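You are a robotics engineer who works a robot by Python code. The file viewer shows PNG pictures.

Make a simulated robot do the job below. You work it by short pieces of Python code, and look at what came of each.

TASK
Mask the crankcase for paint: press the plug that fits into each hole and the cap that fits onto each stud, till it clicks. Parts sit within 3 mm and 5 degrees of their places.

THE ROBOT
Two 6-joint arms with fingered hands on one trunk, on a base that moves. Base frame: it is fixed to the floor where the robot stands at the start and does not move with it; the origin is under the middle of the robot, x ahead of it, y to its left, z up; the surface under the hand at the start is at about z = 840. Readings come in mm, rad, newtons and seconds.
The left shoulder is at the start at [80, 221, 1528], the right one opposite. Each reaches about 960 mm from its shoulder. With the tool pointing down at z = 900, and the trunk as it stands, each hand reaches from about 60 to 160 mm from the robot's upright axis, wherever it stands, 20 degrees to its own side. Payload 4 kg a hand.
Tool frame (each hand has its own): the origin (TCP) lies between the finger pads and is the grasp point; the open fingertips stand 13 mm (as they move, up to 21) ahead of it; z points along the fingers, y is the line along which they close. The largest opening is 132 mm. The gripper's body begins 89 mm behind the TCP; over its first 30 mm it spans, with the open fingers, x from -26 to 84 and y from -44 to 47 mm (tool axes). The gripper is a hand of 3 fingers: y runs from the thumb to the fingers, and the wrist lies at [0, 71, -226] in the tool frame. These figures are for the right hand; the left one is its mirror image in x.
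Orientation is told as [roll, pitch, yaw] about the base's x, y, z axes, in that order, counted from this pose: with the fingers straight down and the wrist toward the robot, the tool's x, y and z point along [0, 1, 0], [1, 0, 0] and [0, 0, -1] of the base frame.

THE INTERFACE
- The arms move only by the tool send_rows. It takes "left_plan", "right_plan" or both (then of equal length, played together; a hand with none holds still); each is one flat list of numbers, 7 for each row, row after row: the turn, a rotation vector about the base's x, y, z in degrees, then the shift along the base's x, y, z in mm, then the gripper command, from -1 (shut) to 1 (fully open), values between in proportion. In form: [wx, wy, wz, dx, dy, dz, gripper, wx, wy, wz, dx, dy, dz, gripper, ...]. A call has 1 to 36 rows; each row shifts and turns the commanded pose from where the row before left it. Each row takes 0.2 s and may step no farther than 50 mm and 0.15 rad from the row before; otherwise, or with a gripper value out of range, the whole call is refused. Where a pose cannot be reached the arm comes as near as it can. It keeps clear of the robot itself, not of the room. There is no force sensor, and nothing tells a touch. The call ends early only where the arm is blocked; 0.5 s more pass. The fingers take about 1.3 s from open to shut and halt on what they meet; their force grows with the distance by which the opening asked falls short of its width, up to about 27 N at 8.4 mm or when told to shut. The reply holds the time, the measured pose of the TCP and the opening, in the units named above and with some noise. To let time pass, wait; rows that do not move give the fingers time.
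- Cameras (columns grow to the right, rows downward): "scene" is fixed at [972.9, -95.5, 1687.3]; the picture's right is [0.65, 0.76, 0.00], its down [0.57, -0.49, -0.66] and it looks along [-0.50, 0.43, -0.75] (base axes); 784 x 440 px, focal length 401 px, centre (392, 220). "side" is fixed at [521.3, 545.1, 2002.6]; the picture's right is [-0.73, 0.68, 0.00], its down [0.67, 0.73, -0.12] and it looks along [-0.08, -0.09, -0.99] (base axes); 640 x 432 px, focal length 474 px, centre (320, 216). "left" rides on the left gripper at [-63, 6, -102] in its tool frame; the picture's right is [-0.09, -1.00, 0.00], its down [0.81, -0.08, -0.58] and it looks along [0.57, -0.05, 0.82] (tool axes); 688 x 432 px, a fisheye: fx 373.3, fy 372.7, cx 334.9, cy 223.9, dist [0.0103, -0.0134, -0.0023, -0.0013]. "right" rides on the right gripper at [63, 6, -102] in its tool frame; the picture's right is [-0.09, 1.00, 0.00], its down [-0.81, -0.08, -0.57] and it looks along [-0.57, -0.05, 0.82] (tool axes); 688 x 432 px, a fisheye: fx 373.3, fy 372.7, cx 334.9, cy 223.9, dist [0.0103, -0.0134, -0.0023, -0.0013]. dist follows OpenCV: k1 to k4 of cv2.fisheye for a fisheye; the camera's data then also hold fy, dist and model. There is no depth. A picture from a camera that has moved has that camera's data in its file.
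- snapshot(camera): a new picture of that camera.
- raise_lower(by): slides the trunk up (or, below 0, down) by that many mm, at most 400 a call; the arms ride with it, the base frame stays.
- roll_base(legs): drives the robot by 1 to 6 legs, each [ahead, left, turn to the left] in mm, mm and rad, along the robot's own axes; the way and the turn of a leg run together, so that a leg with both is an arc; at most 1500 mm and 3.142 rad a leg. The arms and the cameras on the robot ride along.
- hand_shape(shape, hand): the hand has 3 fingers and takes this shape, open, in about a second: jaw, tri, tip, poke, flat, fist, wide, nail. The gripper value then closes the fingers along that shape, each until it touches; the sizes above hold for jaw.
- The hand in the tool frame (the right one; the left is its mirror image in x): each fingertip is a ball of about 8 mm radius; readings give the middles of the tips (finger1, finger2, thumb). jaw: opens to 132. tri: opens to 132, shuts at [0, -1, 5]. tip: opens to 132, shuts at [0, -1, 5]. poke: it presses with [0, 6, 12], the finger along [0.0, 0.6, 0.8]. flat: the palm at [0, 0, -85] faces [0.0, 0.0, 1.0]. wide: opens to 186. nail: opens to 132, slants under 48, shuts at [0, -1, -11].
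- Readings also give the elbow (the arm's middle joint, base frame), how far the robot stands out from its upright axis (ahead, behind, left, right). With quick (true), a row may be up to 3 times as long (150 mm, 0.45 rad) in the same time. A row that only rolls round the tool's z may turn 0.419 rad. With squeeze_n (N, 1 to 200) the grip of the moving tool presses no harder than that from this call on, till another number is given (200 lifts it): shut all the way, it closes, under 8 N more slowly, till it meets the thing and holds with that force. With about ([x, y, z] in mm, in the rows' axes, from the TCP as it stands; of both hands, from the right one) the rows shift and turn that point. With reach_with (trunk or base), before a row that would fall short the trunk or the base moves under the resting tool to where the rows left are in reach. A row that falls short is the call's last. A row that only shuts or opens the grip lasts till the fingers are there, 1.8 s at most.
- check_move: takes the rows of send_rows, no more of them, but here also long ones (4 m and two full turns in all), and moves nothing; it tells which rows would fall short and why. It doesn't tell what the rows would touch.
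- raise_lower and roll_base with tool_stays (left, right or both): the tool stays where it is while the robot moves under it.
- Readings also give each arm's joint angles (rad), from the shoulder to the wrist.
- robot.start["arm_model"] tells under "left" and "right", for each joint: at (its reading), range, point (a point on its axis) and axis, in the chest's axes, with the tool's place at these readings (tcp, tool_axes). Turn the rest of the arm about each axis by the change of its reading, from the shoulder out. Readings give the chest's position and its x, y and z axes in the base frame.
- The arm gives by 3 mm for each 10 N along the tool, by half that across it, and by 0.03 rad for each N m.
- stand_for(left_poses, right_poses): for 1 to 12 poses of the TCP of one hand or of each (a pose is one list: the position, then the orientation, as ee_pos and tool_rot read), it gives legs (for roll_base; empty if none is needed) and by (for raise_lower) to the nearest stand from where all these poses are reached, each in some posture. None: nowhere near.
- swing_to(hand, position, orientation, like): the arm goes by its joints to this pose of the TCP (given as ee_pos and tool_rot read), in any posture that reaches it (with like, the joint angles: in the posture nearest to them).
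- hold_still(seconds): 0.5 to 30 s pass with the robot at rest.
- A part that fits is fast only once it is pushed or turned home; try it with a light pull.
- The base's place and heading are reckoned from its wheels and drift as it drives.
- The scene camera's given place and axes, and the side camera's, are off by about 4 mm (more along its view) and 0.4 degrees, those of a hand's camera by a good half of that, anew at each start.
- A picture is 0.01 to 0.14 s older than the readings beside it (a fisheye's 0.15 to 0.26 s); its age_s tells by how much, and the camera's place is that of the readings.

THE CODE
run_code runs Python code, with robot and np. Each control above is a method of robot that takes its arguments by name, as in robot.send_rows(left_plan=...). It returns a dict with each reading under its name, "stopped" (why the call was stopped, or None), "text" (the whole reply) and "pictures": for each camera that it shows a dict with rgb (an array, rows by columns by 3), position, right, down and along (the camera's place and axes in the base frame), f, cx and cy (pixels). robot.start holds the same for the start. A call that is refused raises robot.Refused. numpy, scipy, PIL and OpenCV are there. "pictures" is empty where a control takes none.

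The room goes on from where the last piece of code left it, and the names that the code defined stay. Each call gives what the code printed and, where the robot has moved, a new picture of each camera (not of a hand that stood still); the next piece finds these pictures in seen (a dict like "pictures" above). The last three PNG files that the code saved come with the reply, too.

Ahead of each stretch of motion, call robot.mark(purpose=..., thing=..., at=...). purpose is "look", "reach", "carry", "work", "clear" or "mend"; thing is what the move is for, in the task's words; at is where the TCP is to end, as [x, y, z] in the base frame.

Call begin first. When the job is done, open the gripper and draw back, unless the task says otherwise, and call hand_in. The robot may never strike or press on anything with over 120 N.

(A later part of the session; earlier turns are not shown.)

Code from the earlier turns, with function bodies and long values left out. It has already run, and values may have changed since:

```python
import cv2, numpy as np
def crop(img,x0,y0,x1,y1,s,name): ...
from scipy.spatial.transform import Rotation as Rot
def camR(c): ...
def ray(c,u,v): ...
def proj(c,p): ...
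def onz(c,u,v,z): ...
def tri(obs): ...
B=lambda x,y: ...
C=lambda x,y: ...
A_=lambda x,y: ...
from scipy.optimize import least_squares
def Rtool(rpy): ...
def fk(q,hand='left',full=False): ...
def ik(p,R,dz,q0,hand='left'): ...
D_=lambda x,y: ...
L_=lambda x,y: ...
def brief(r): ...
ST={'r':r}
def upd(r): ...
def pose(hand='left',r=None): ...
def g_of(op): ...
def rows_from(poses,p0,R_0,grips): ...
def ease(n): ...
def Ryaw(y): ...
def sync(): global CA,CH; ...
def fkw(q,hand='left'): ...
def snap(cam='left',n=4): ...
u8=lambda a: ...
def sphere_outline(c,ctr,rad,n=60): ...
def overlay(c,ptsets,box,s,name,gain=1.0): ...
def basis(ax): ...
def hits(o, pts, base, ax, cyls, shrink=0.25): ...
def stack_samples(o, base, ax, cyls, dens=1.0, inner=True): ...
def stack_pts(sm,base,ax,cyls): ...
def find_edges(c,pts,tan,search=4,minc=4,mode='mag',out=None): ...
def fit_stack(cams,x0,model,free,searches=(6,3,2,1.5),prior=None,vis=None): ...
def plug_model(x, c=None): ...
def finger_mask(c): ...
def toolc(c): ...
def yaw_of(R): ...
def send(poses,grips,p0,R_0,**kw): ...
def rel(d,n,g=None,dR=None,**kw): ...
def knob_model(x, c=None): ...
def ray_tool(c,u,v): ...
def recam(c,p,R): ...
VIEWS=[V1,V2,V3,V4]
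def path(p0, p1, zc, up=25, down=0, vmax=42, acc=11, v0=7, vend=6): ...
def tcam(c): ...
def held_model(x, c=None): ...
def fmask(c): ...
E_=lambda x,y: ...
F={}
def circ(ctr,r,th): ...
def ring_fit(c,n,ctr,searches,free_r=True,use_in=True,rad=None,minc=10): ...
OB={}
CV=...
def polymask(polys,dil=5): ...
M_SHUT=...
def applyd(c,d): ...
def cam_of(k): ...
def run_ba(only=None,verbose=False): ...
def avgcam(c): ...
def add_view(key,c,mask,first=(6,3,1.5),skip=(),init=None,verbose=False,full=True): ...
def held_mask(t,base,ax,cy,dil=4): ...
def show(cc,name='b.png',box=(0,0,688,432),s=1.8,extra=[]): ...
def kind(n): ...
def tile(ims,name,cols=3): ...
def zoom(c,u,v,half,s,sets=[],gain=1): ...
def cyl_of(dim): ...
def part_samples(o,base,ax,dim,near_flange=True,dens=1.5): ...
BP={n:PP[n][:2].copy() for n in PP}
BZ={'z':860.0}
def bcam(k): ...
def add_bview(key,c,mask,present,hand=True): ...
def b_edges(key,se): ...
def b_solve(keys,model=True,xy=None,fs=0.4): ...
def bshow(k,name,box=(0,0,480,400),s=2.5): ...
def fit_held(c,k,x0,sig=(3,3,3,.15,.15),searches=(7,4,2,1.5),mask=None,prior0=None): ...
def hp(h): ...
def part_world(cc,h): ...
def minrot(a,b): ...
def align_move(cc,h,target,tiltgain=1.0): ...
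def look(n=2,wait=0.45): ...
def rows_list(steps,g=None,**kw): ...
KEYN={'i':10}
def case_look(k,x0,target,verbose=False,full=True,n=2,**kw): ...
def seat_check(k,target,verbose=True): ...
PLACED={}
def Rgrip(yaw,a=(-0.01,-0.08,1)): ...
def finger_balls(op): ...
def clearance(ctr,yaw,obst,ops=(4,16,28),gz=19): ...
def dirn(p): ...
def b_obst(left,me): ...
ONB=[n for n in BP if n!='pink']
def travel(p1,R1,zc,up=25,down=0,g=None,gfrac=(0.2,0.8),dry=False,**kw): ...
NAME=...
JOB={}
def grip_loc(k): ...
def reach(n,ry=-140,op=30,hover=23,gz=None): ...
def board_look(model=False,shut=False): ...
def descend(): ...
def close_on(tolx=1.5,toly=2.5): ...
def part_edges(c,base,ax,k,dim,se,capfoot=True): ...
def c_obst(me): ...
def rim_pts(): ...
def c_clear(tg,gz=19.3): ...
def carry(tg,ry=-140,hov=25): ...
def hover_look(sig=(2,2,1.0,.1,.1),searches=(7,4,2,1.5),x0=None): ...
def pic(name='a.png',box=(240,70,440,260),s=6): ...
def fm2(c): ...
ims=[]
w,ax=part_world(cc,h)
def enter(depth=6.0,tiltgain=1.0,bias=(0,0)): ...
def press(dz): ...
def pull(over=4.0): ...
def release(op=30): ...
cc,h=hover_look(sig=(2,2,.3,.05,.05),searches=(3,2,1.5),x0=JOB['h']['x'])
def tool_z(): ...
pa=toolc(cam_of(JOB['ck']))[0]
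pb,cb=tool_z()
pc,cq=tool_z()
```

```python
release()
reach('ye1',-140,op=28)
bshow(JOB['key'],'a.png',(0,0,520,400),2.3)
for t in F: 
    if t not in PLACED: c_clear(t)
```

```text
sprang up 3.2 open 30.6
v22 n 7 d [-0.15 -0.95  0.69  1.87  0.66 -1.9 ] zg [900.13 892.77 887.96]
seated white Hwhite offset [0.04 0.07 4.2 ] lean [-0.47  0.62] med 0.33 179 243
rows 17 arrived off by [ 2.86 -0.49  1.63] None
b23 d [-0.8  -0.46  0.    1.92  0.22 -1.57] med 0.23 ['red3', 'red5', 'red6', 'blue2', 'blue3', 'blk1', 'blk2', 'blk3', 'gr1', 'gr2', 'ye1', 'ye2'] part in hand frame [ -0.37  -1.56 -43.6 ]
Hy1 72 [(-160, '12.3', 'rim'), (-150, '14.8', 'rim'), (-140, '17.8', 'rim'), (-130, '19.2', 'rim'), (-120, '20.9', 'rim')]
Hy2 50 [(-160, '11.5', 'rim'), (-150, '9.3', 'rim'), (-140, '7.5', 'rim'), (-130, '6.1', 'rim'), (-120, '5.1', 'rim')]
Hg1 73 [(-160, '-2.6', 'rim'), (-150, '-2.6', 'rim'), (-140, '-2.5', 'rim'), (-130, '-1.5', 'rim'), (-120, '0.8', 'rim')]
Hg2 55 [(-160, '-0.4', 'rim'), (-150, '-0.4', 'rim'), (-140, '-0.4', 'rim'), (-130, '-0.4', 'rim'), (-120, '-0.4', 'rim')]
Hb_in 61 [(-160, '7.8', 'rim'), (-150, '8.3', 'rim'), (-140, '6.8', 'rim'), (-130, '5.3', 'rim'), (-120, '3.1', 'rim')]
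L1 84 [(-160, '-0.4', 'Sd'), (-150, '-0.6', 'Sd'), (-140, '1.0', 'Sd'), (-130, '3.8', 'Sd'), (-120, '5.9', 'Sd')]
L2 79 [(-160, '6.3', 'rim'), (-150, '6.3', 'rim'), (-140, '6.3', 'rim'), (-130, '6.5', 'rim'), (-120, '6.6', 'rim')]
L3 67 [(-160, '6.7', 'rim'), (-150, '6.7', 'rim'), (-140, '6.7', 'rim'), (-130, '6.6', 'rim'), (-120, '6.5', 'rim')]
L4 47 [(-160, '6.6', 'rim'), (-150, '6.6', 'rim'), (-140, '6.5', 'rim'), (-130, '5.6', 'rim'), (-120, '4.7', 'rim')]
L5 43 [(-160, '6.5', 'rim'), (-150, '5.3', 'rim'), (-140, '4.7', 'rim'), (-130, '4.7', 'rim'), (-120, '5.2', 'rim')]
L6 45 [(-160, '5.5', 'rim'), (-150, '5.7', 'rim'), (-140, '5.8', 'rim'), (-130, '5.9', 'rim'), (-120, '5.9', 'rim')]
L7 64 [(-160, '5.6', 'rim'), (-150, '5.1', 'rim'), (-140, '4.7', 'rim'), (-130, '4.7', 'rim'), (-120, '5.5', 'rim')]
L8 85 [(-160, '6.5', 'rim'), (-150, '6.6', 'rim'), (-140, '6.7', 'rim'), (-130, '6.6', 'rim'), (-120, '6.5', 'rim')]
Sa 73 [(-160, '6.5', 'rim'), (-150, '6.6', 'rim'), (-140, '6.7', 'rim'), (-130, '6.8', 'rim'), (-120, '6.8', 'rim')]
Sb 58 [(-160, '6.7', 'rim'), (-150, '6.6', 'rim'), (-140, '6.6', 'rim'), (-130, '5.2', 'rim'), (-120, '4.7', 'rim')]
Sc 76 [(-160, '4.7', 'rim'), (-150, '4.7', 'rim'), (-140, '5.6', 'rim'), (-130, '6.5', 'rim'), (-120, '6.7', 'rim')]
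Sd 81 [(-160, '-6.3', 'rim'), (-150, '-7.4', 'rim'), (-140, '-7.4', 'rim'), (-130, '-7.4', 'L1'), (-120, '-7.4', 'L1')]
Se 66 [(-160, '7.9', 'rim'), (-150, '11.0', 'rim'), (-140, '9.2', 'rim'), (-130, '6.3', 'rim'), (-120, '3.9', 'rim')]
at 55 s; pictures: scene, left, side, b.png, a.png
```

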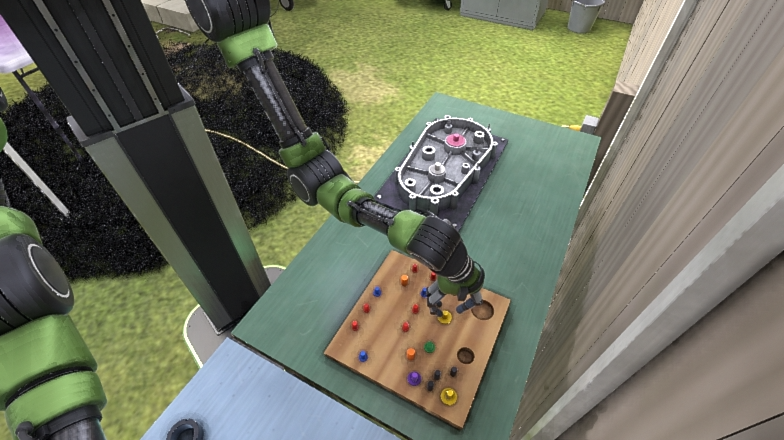

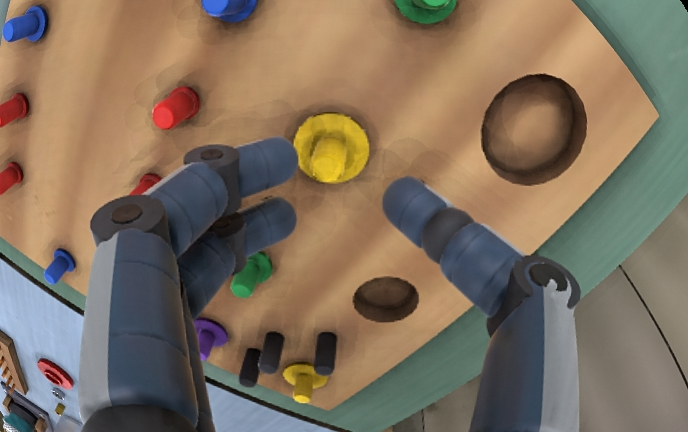

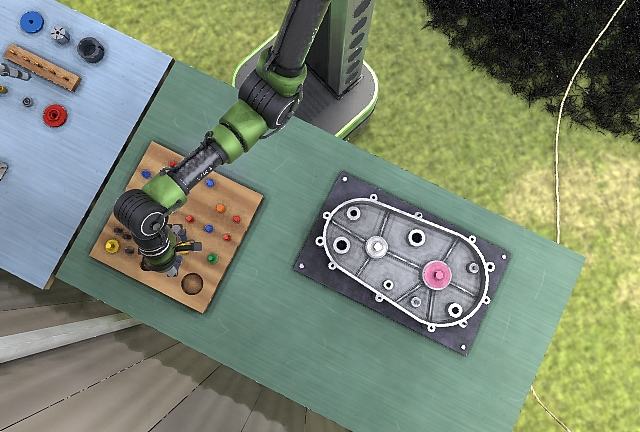

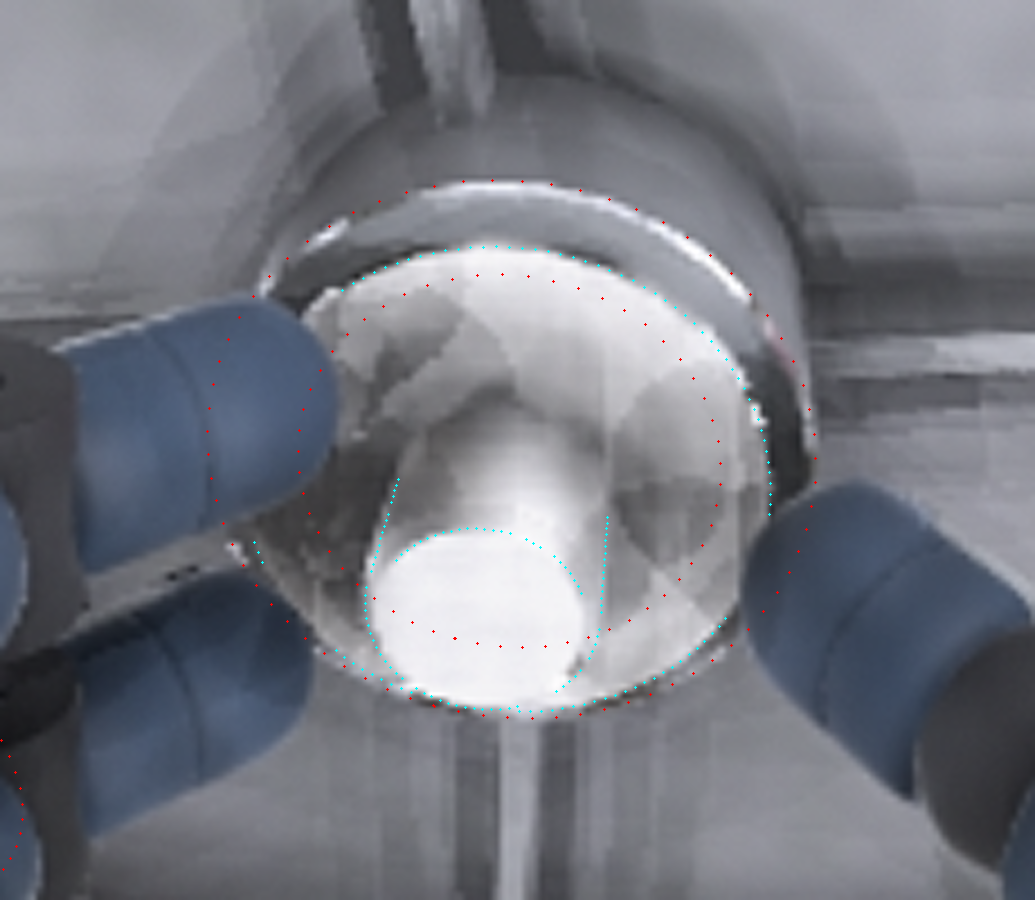

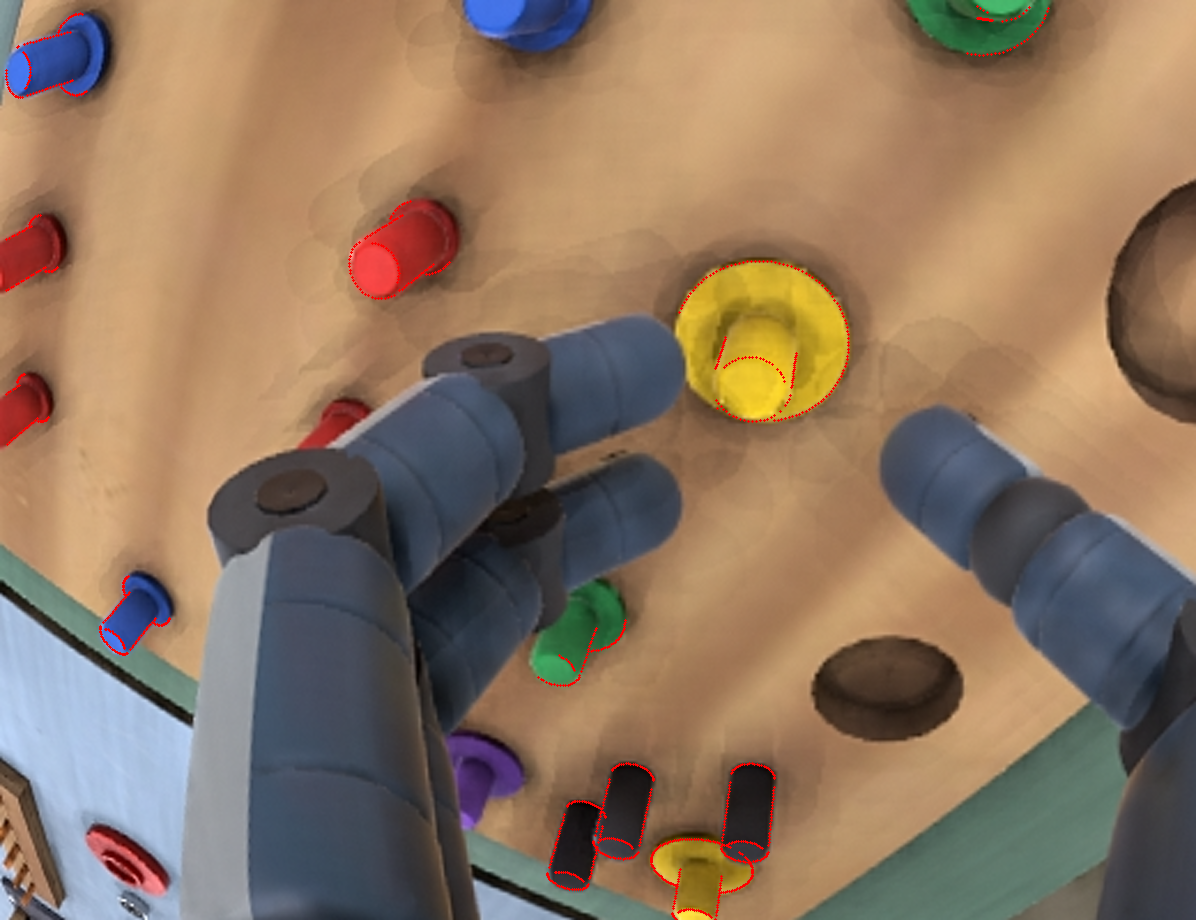

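```python
cc=bcam(JOB['key'])
def hole_z(cc,n,r0):
    x=np.array([857.,r0]); th=np.linspace(0,2*np.pi,90,endpoint=False); tan=np.stack([-np.sin(th),np.cos(th),0*th],1)
    for se in (4,2,1.5):
        m,nr,ok,_=find_edges(cc,circ([*BP[n],x[0]],x[1],th),tan,se)
        x=least_squares(lambda y:((proj(cc,circ([*BP[n],y[0]],y[1],th))-m)*nr).sum(1)[ok],x,loss='cauchy',f_scale=.4).x
    return x
print('board top, hole radius',hole_z(cc,'pink',26.5),hole_z(cc,'white',18.5),BZ)
descend(); h=close_on()
if h:
    i1=overlay(h['t'],[h['pts'],h['m']],(265,105,405,240),5,None)
    carry('Hy1',-140); cc,h=hover_look(sig=(2,2,.4,.08,.08)); pic()
    tile([i1,overlay(h['t'],[h['pts'],h['m']],(265,105,405,240),5,None)],'b.png',2)
```

```text
board top, hole radius [856.68  26.61] [856.55  18.68] {'z': np.float64(859.4654584581115)}
descend [ -2.38   0.16 -24.25] [-0.11  0.19  0.25]
b24 d [-0.59 -0.18  0.91  1.81 -0.68 -1.35] med 0.24 ['red3', 'blue1', 'blue3', 'blk1', 'blk2', 'blk3', 'gr1', 'gr2', 'ye1', 'ye2'] part in hand frame [  0.89  -2.12 -18.69]
grip error [-0.41 -0.24  0.61]
t 58.3 stopped None L [726.9, 280.2, 877.2] [-0.005, -0.079, -2.291] open 5.6 tips [[-11.2, 10.2, 4.0], [11.6, 7.3, 3.4], [-1.0, -5.8, 2.2]]
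held [ -0.52  -3.46 -18.5 ] tilt [ 5.12 -4.1 ] med 0.38 frac 0.37 sd [0.15 0.11 0.26] [0.57 0.48]
rows 20 arrived off by [-0.11  1.07 -1.62] None
t 63.0 stopped None L [299.6, 642.0, 933.5] [0.085, -0.075, -1.182] open 0.0 tips [[-11.4, 0.6, 0.8], [12.4, 2.2, 2.2], [-0.7, 1.4, -1.4]]
held [ -0.72  -5.23 -18.53] tilt [7.78 2.21] med 0.51 frac 0.11 sd [0.48 0.18 0.37] [3.12 0.83]
v25 n 13 d [-0.28 -1.43  1.24  1.1   1.18 -0.97] zg [900.73 893.09 888.57]
tool [299.   641.04 935.1 ] part-target [ 0.23 -1.41 24.63] lean [0.34 6.94] ['Hy1', 'Hy2', 'Hg2', 'Hb_in', 'L1', 'L2', 'L5', 'L6', 'L7', 'L8', 'Sc', 'Sd', 'Se']
at 63 s; pictures: scene, left, side, a.png, b.png
```

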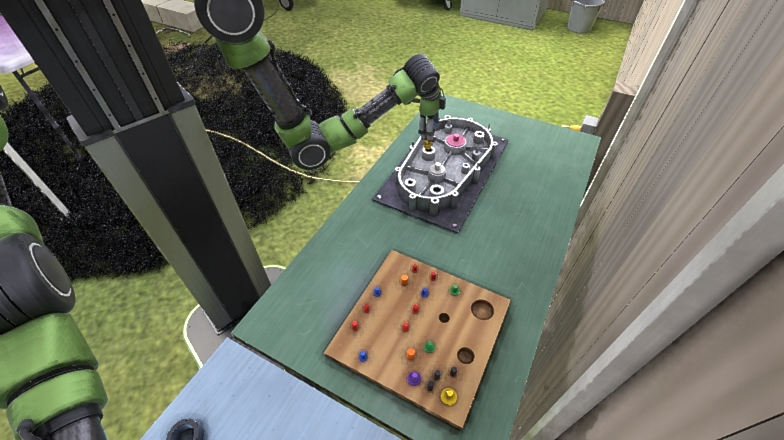

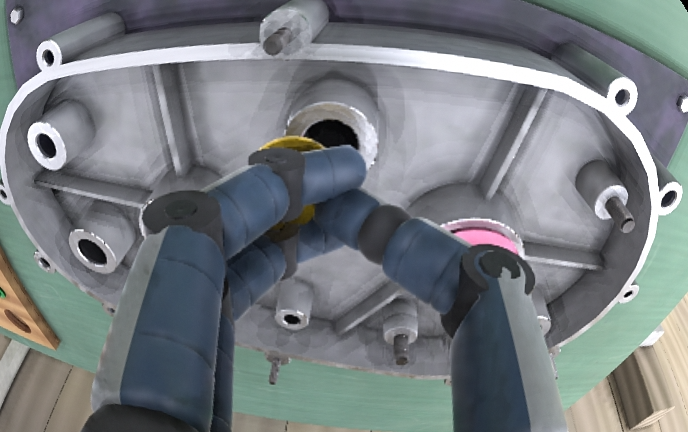

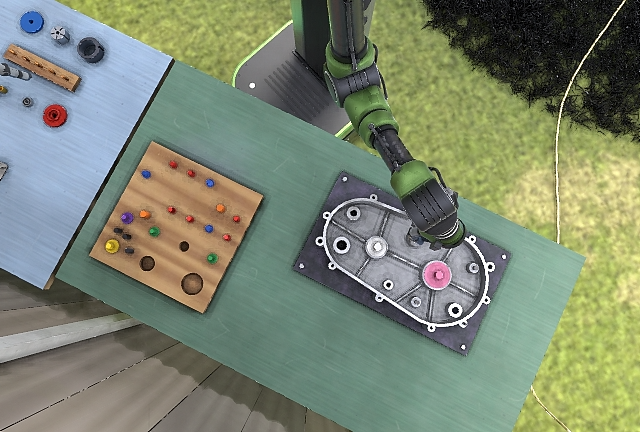

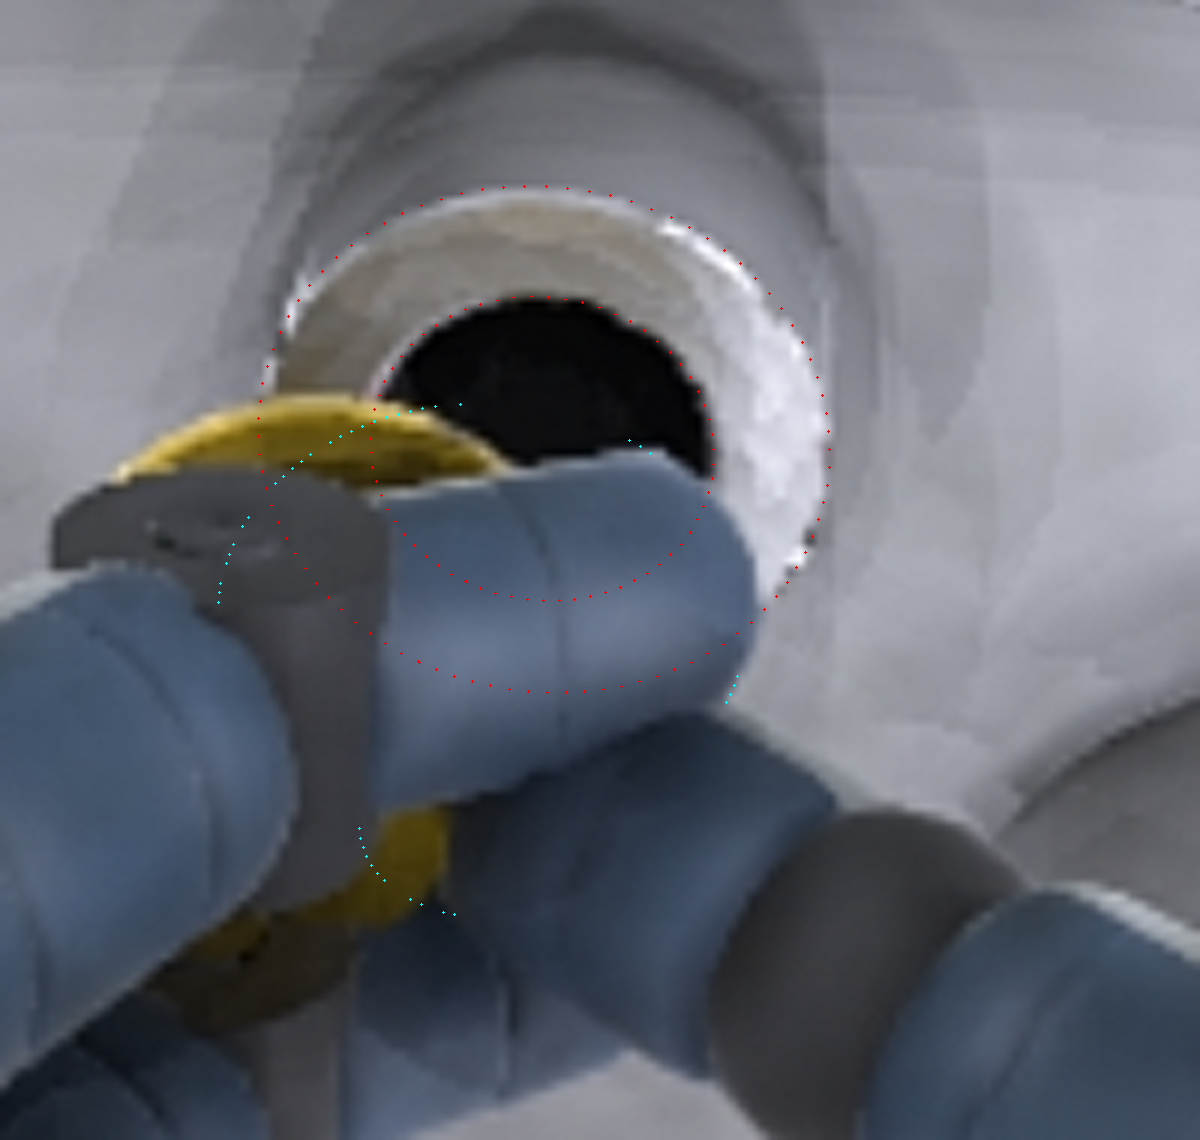

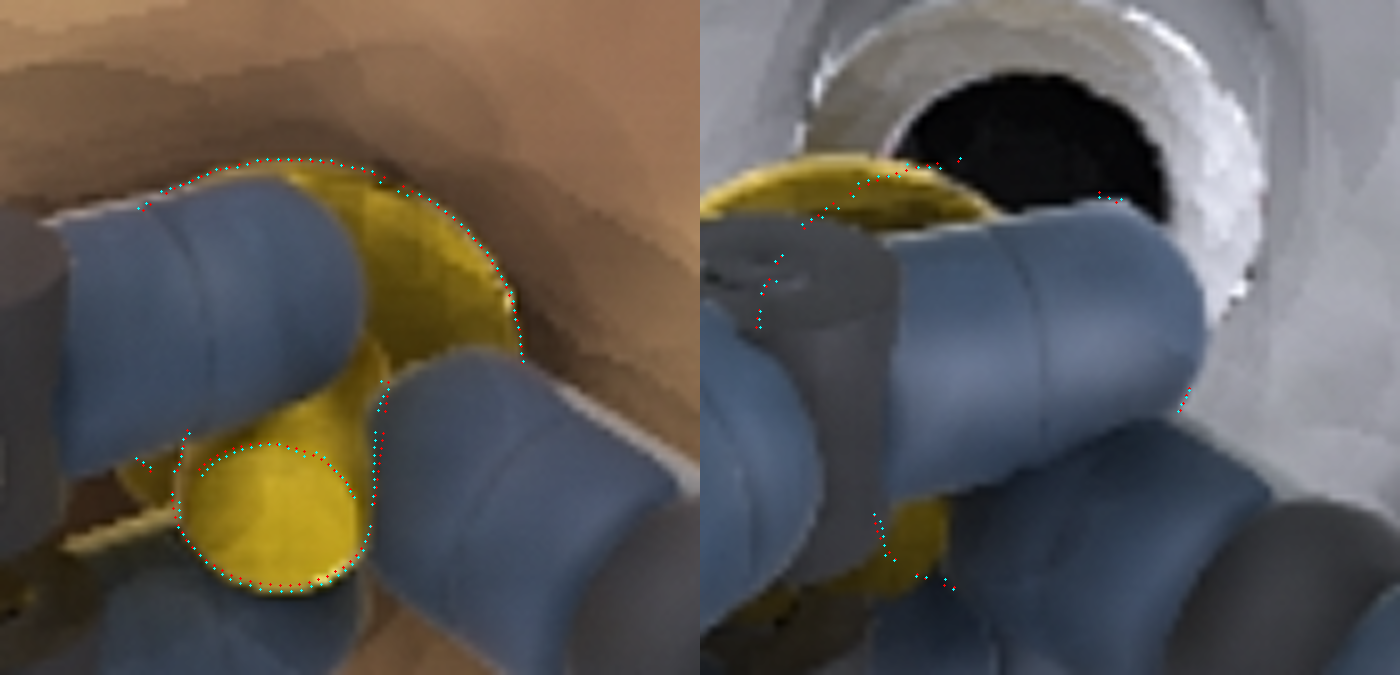

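```python
c=look(4,0); scx=snap('scene',8); sdx=snap('side',6)
print(ST['r']['left_fingertips'])
overlay(c,[],(235,115,385,265),8,'a.png',gain=1.5)
tile([zoom(scx,428,142,20,15),zoom(sdx,417,238,20,15)],'b.png',2)
```

```text
[[-11.4, 0.6, 0.8], [12.4, 2.2, 2.2], [-0.7, 1.4, -1.4]]
at 63 s; pictures: a.png, b.png
```

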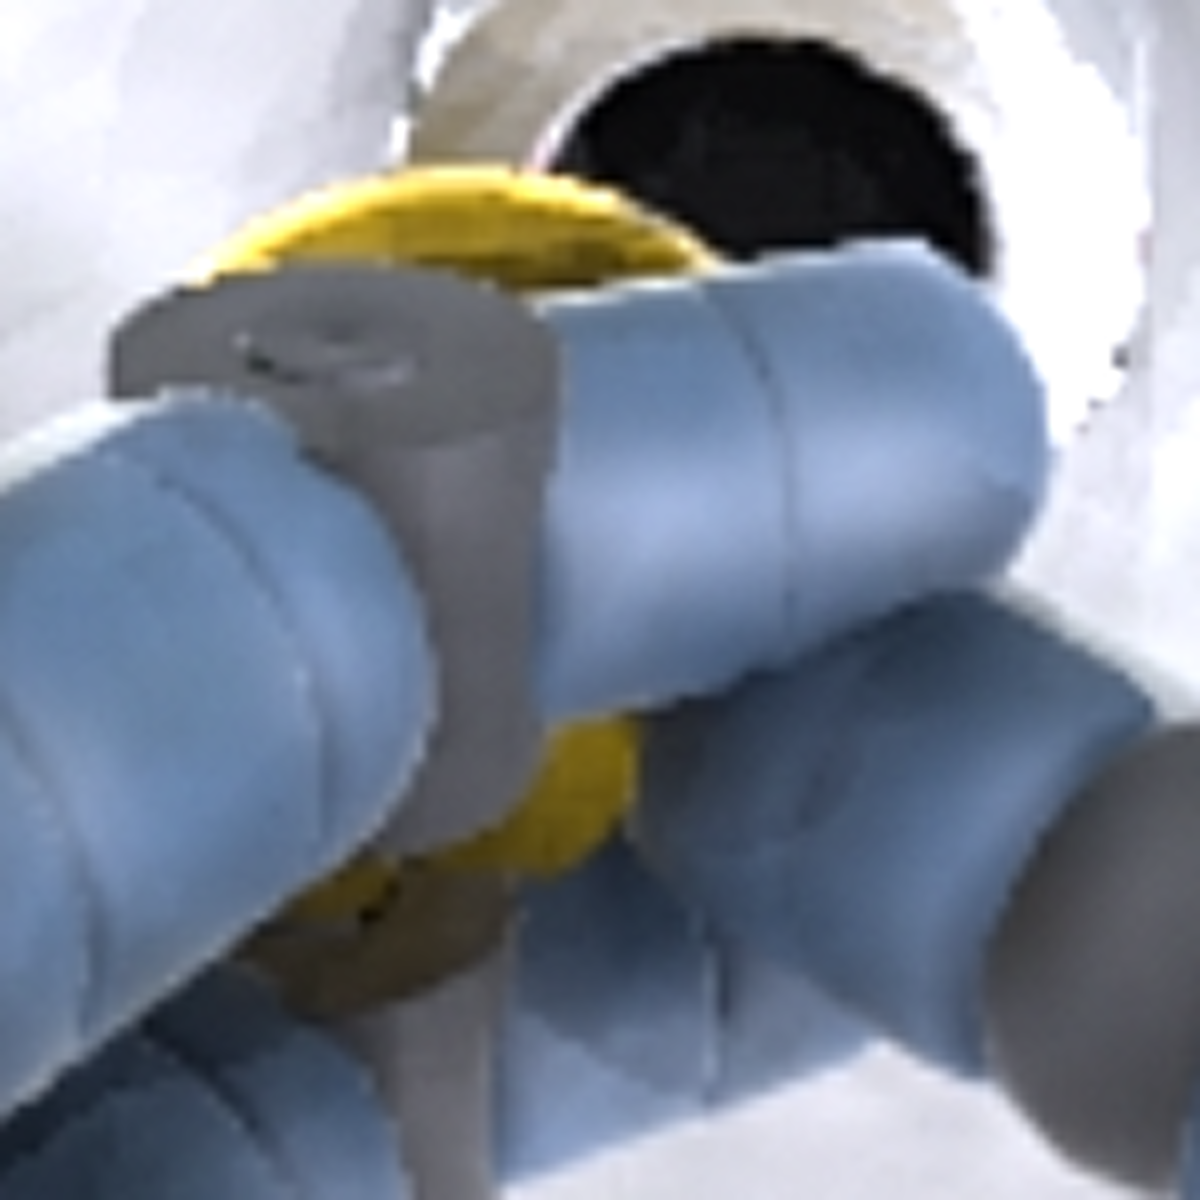

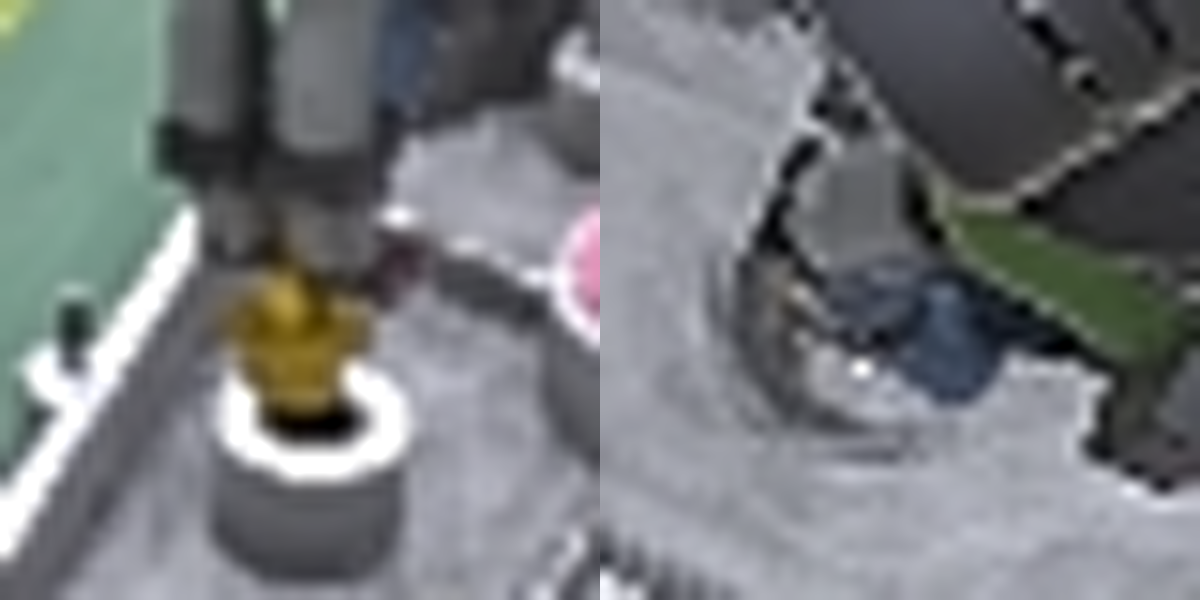

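```python
Z8=lambda pts:np.array([(235+(x+.5)/8-.5,115+(y+.5)/8-.5) for x,y in pts])
fl_pts=Z8([(190,278),(250,222),(330,182),(450,166),(560,178),(650,218),(715,265)])
kn_pts=Z8([(636,725),(634,790),(600,842),(560,873),(500,879),(445,866)])
cc=cam_of(JOB['ck']); pT,RT=toolc(cc); t=tcam(c)
def dist_circ(cam,pts,base,ax,r_,z):
    a,b,ax=basis(ax); th=np.linspace(0,2*np.pi,720); uv=proj(cam,base+z*ax+r_*(np.outer(np.cos(th),a)+np.outer(np.sin(th),b)))
    hull=cv2.convexHull(uv.astype(np.float32))
    return np.array([cv2.pointPolygonTest(hull,(float(u),float(v)),True) for u,v in pts])
# scene silhouette
scam=dict(cam_of('sc'),rgb=scx['rgb']); im=scx['rgb']
yel=np.clip(((im[...,0]+im[...,1])/2-im[...,2])/(im.sum(2)/3+20),0,None)
def render(cam,base,ax,cy,box,s=6):
    m=np.zeros(((box[3]-box[1])*s,(box[2]-box[0])*s),np.uint8); a,b,ax=basis(ax); th=np.linspace(0,2*np.pi,32)
    for r_,z0,z1 in cy:
        pts=np.vstack([base+z*ax+r_*(np.outer(np.cos(th),a)+np.outer(np.sin(th),b)) for z in (z0,z1)])
        cv2.fillConvexPoly(m,cv2.convexHull(np.round(((proj(cam,pts)-box[:2]+.5)*s-.5)*16).astype(np.int32)),255,cv2.LINE_AA,4)
    return m
res=[]
for zfix in (-16,-18,-20):
    def f(y):
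        base=np.r_[y[:2],zfix]; ax=np.r_[y[2:4],1]
        d1=np.maximum(dist_circ(t,fl_pts,base,ax,16,0),dist_circ(t,fl_pts,base,ax,16,-3))
        return np.r_[d1,dist_circ(t,kn_pts,base,ax,6.55,18.1)]
    o=least_squares(f,[0,-14,0,0.3],diff_step=None,x_scale=[1,1,.05,.05],jac='3-point',method='trf') if 0 else None
    from scipy.optimize import minimize
    o=minimize(lambda y:(f(y*[1,1,.05,.05])**2).sum(),[0,-14,0,6],method='Nelder-Mead',options=dict(initial_simplex=np.array([0,-14,0,6])+np.vstack([np.zeros(4),2*np.eye(4)]),maxfev=800))
    y=o.x*[1,1,.05,.05]; print(zfix,y[:2],np.degrees(np.arctan(y[2:])),o.fun); res.append(np.r_[y[:2],zfix,y[2:]])
ims=[]
for x in res:
    w,ax=part_world(cc,{'x':x}); a,b,_=basis(ax); th=np.linspace(0,6.28,50); ring=lambda r_,z:w+z*ax+r_*(np.outer(np.cos(th),a)+np.outer(np.sin(th),b))
    sets=[np.vstack([ring(16,0),ring(6.5,19),ring(11,-13)])]
    ims+=[zoom(scam,428,145,14,15,sets),zoom(cc,300,185,70,3,sets)]
    print(w-F['Hy1'],np.degrees(np.arcsin(ax[:2])))
tile(ims[::2]+ims[1::2],'a.png',3)
```

```text
-16 [  0.54 -15.26] [2.37 9.02] 6.756417939325317
-18 [  1.05 -15.54] [ 6.72 10.  ] 6.136724015762082
-20 [  1.44 -15.86] [11.94 11.44] 6.859065080124405
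[  4.9  -10.11  27.97] [-7.14 11.23]
[  5.68 -10.23  26.04] [-3.49 13.74]
[  6.37 -10.46  24.11] [ 0.77 16.88]
at 63 s; pictures: a.png
```

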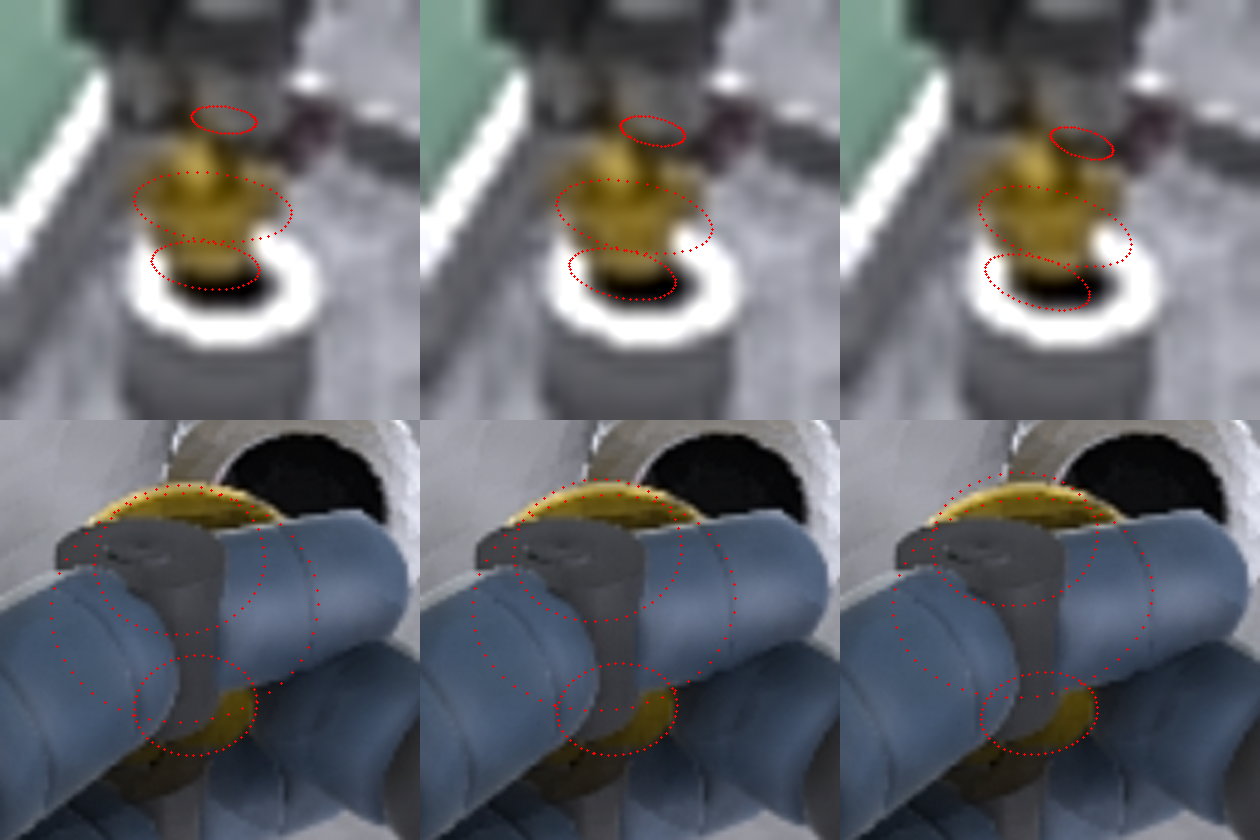

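```python
scx=snap('scene',16); scam=dict(cam_of('sc'),rgb=scx['rgb']); im=scx['rgb']
yel=np.clip(((im[...,0]+im[...,1])/2-im[...,2])/((im[...,0]+im[...,1])/2+10),0,None)
np.set_printoptions(linewidth=200)
print('    ',np.arange(420,437))
for v in range(136,153): print(v,(yel[v,420:437]*100).astype(int),' ',im[v,420:437].mean(1).astype(int))
tips=np.array(ST['r']['left_fingertips'])
sets=[np.vstack([sphere_outline(scam,pT+RT@(t_+[1.3,0,4]),8,30) for t_ in tips]),np.vstack([circ(F['Hy1'],r_,np.linspace(0,6.28,40)) for r_ in (12,20)])]
overlay(scam,sets,(412,128,446,162),30,'a.png',gain=1.4);
```

```text
[420 421 422 423 424 425 426 427 428 429 430 431 432 433 434 435 436]
136 [0 0 0 0 1 5 7 3 1 0 0 0 0 0 0 0 0]   [250 123  91  92  80  60  57  88  93  91  79  88 103 170 250 203 161]
137 [ 0  0  0  0  2  7 14  9  4  0  0  0  0  0  0  0  0]   [255 114  82  96  84  64  53  93 105  94  84  94 100  81 112 117 127]
138 [ 0  0  0  0  2 15 29 18  9  2  0  0  0  0  0  0  0]   [255 102  52  94  69  35  40  83  99  96  87  87 101  74  52  61  87]
139 [ 0  0  0  0  3 19 43 36 18  5  1  0  0  0  0  0  0]   [216 104  67  67  54  50  44  65  86 102  88  87  87  52  56  59  91]
140 [ 0  0  0  0  6 19 38 44 51 25 14  6  2  0  0  0  0]   [133  94  99 103 108 113  97  90  46  53  50  62  43  53  76  74  95]
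141 [ 0  0  2 10 20 34 43 49 64 53 29 21  9  0  0  0  0]   [ 95  95  99 100 100 109 129 120  59  46  66  58  51  53  88 125 138]
142 [ 0  0 10 24 44 55 54 53 64 67 34 25 11  0  0  0  0]   [ 92  98  98  93  75  84 117 128  79  54 107 110 115  79 112 147 149]
143 [ 0  1 15 36 53 77 70 64 82 86 56 40 18  0  0  0  0]   [101  98  88  81  77  58  82  97  60  46  78  90 103 155 160 143 135]
144 [ 0  0 11 30 54 73 73 74 79 68 58 42 17  0  0  0  0]   [102  86  83  90  74  64  74  76  66  75  80  84  99 159 160 155 137]
145 [ 0  0  1 13 37 53 61 64 62 57 48 26  5  0  0  0  0]   [102  91 113 133  98  91  90  93  96  97  89  99 120 168 172 166 156]
146 [ 0  0  0  5 28 53 54 63 65 58 32  6  0  0  0  0  0]   [ 98 119 130 153  92  77  98  89  89  87 114 217 194 172 161 178 183]
147 [ 0  0  0  0 13 43 54 61 62 54 24  2  0  0  0  0  0]   [ 99 102 132 222 135  77  84  87  87  84 122 253 253 252 183 175 193]
148 [ 0  0  0  0  3 23 42 47 45 37 25  2  0  0  0  0  0]   [108 129 179 255 251 111  90  98 105 105  83 176 255 255 248 179 182]
149 [ 0  0  0  0  0 14 51 53 50 46 38  0  0  0  0  0  0]   [128 133 191 255 255  97  34  44  50  39  18  67 171 255 255 193 165]
150 [ 0  0  0  0  0  3 16 49 39 13 11  0  0  0  0  0  0]   [153 141 192 255 255 130  43   6   4   1   3  58 162 255 255 200 161]
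151 [0 0 0 0 0 0 0 1 1 0 0 0 0 0 0 0 0]   [152 142 142 253 255 255 166 107 101 101 105 167 255 255 255 160 143]
152 [0 0 0 0 0 0 0 0 0 0 0 0 0 0 0 0 0]   [141 144 113 136 222 255 255 255 255 255 255 255 255 255 178 140 151]
at 63 s; pictures: a.png
```

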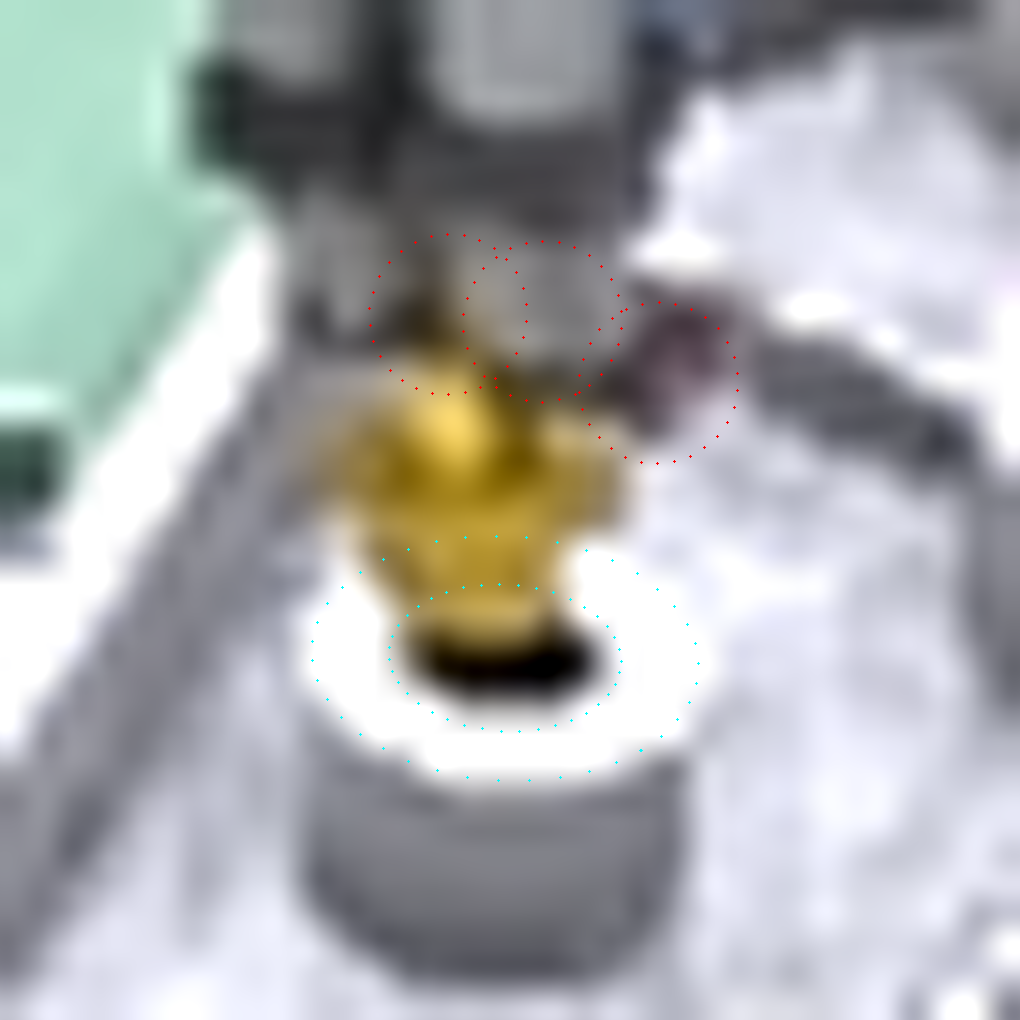

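```python
x=np.array([0.2,-15.1,-14.7,np.tan(np.radians(0)),np.tan(np.radians(8.6))])
hh={'x':x}
d,dR=align_move(cc,hh,F['Hy1']+[0,0,24]); w=np.degrees(Rot.from_matrix(dR).as_rotvec()); print(d,w,part_world(cc,hh))
s=np.diff(np.r_[0,ease(5)])
steps=[[*(w*a),*(d*a)] for a in s]+[[0,0,0,0,0,0]]
ck=robot.check_move(left_plan=[float(v) for s_ in steps for v in s_+[-1]])['text']; print(ck)
if ck.startswith('every'):
    robot.mark(purpose="mend",thing="yellow plug",at=np.round(pose()[0]+d,0).tolist())
    r=rows_list(steps); brief(r)
    c=look(3,0); KEYN['i']+=1; key='v%d'%KEYN['i']
    M_THRU=M_SHUT|polymask([[(245,135),(330,130),(370,150),(370,200),(330,260),(230,300)]])
    cc=add_view(key,c,M_THRU|polymask([[(430,215),(525,215),(525,260),(430,260)]])); JOB['ck']=key
    w_,ax=part_world(cc,hh); print(w_-F['Hy1'],np.degrees(ax[:2]))
    scx=snap('scene',12); scam=dict(cam_of('sc'),rgb=scx['rgb'])
    a,b,_=basis(ax); th=np.linspace(0,6.28,50); ring=lambda r_,z:w_+z*ax+r_*(np.outer(np.cos(th),a)+np.outer(np.sin(th),b))
    sets=[np.vstack([ring(16,0),ring(6.5,18.1),ring(10,-13)]),np.vstack([circ(F['Hy1'],r_,np.linspace(0,6.28,40)) for r_ in (12,20)])]
    tile([zoom(scam,428,145,16,20,sets,1.3),zoom(cc,300,175,80,4,sets,1.3)],'a.png',2)
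```

```text
[-1.94  7.39 -1.93] [9.99 9.23 0.  ] (array([306.4 , 626.65, 921.59]), array([-0.16,  0.17,  0.97]))
every row is in reach
left fingertips at the last pose, as now bent (base frame): [[287.0, 643.0, 932.0], [309.0, 652.0, 931.0], [298.0, 648.0, 934.0]]
t 64.5 stopped None L [297.7, 648.7, 932.3] [0.006, 0.149, -1.184] open 0.0 tips [[-11.4, 0.6, 0.8], [12.4, 2.2, 2.2], [-0.7, 1.4, -1.4]]
v26 n 10 d [-0.18 -0.46  0.76 -2.28  0.23 -1.17] zg [900.29 892.55 888.16]
[ 0.98 -0.91 24.74] [-0.34  0.2 ]
at 65 s; pictures: scene, left, side, a.png
```

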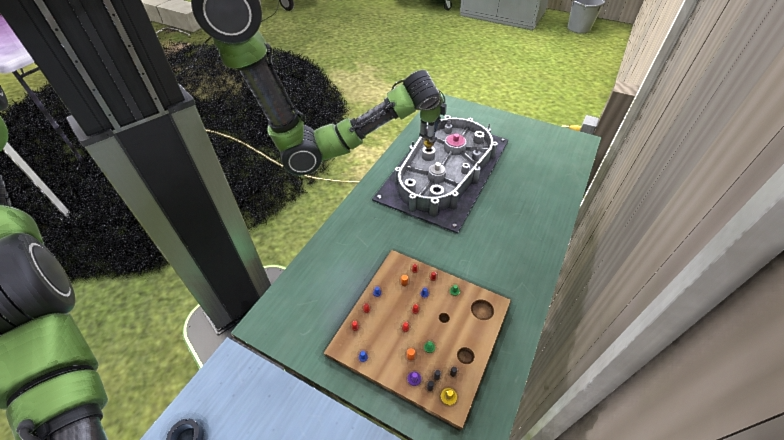

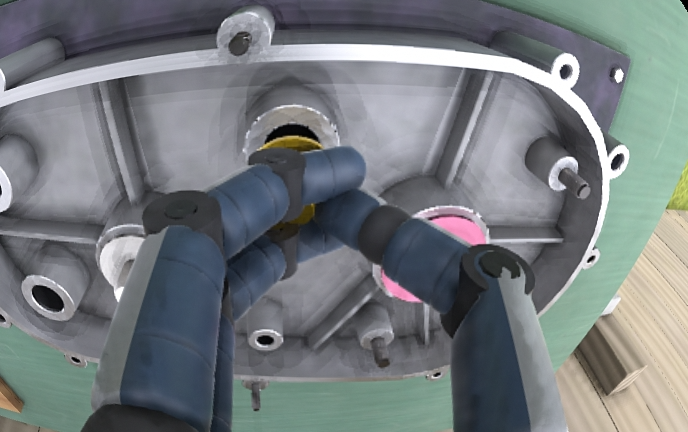

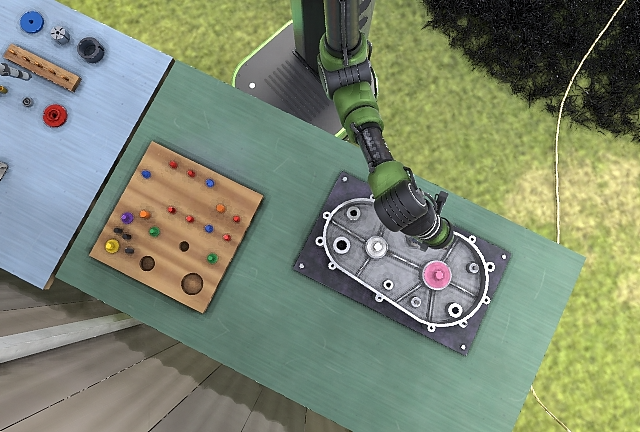

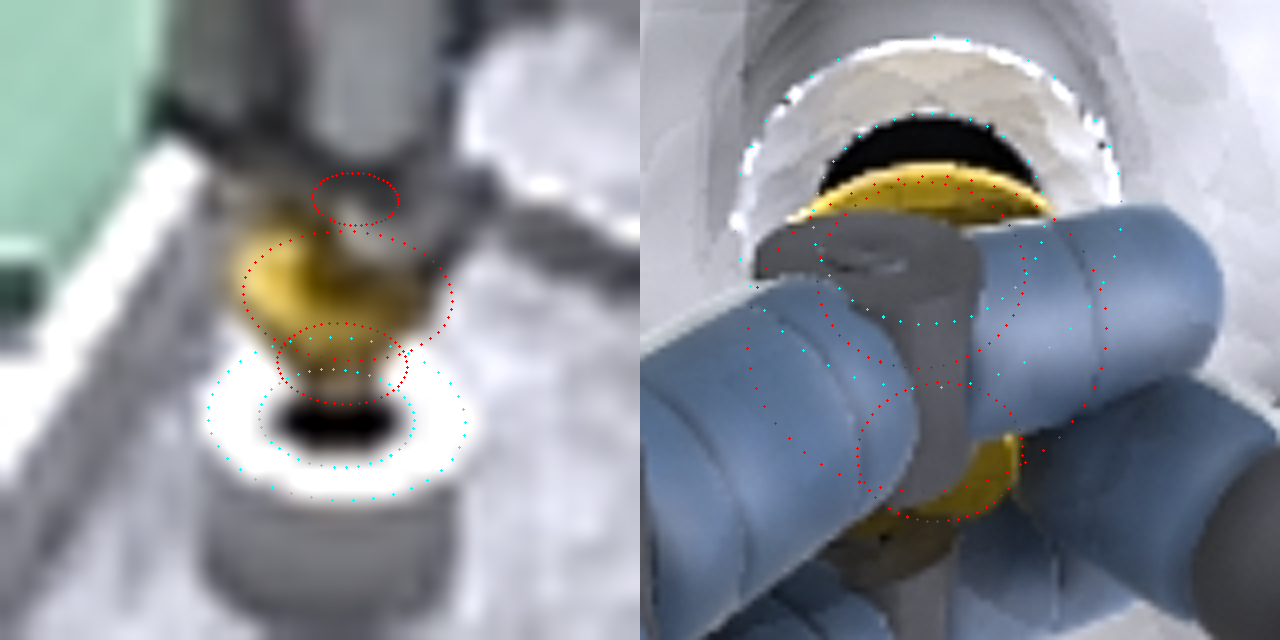

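```python
hh={'x':np.array([-0.6,-15.0,-13.0,np.tan(np.radians(-1.5)),np.tan(np.radians(8.4))])}
JOB['h']=dict(hh,t=tcam(c),pts=np.zeros((1,3)))
robot.mark(purpose="carry",thing="yellow plug",at=np.round(pose()[0]-[0,0,20],0).tolist())
enter(6.5,tiltgain=0.5)
def thru_look():
    c=look(3,0); KEYN['i']+=1; key='v%d'%KEYN['i']
    cc=add_view(key,c,M_THRU|polymask([[(380,190),(525,190),(525,300),(380,300)]])); JOB['ck']=key
    w_,ax=part_world(cc,hh); print(toolc(cc)[0],w_-F['Hy1'],np.degrees(ax[:2]),ST['r']['left_fingertips'])
    scx=snap('scene',8); scam=dict(cam_of('sc'),rgb=scx['rgb'])
    a,b,_=basis(ax); th=np.linspace(0,6.28,50); ring=lambda r_,z:w_+z*ax+r_*(np.outer(np.cos(th),a)+np.outer(np.sin(th),b))
    sets=[np.vstack([ring(16,0),ring(6.5,18.1)]),np.vstack([circ(F['Hy1'],r_,np.linspace(0,6.28,40)) for r_ in (20,)])]
    tile([zoom(scam,428,145,16,20,sets,1.3),zoom(cc,300,175,80,4,sets,1.3)],'a.png',2)
thru_look()
```

```text
enter [ -0.07   1.41 -19.93] [-0.27  0.82  0.  ]
lag 1.43 None open 0.0
v27 n 10 d [-0.14 -0.68  0.61  1.39  1.63 -0.2 ] zg [900.22 892.47 888.09]
[297.61 648.81 913.94] [-0.29 -0.41  6.98] [-0.56 -0.54] [[-12.2, 1.5, 1.7], [12.4, 2.2, 2.2], [-0.7, 1.4, -1.4]]
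at 66 s; pictures: scene, left, side, a.png
```

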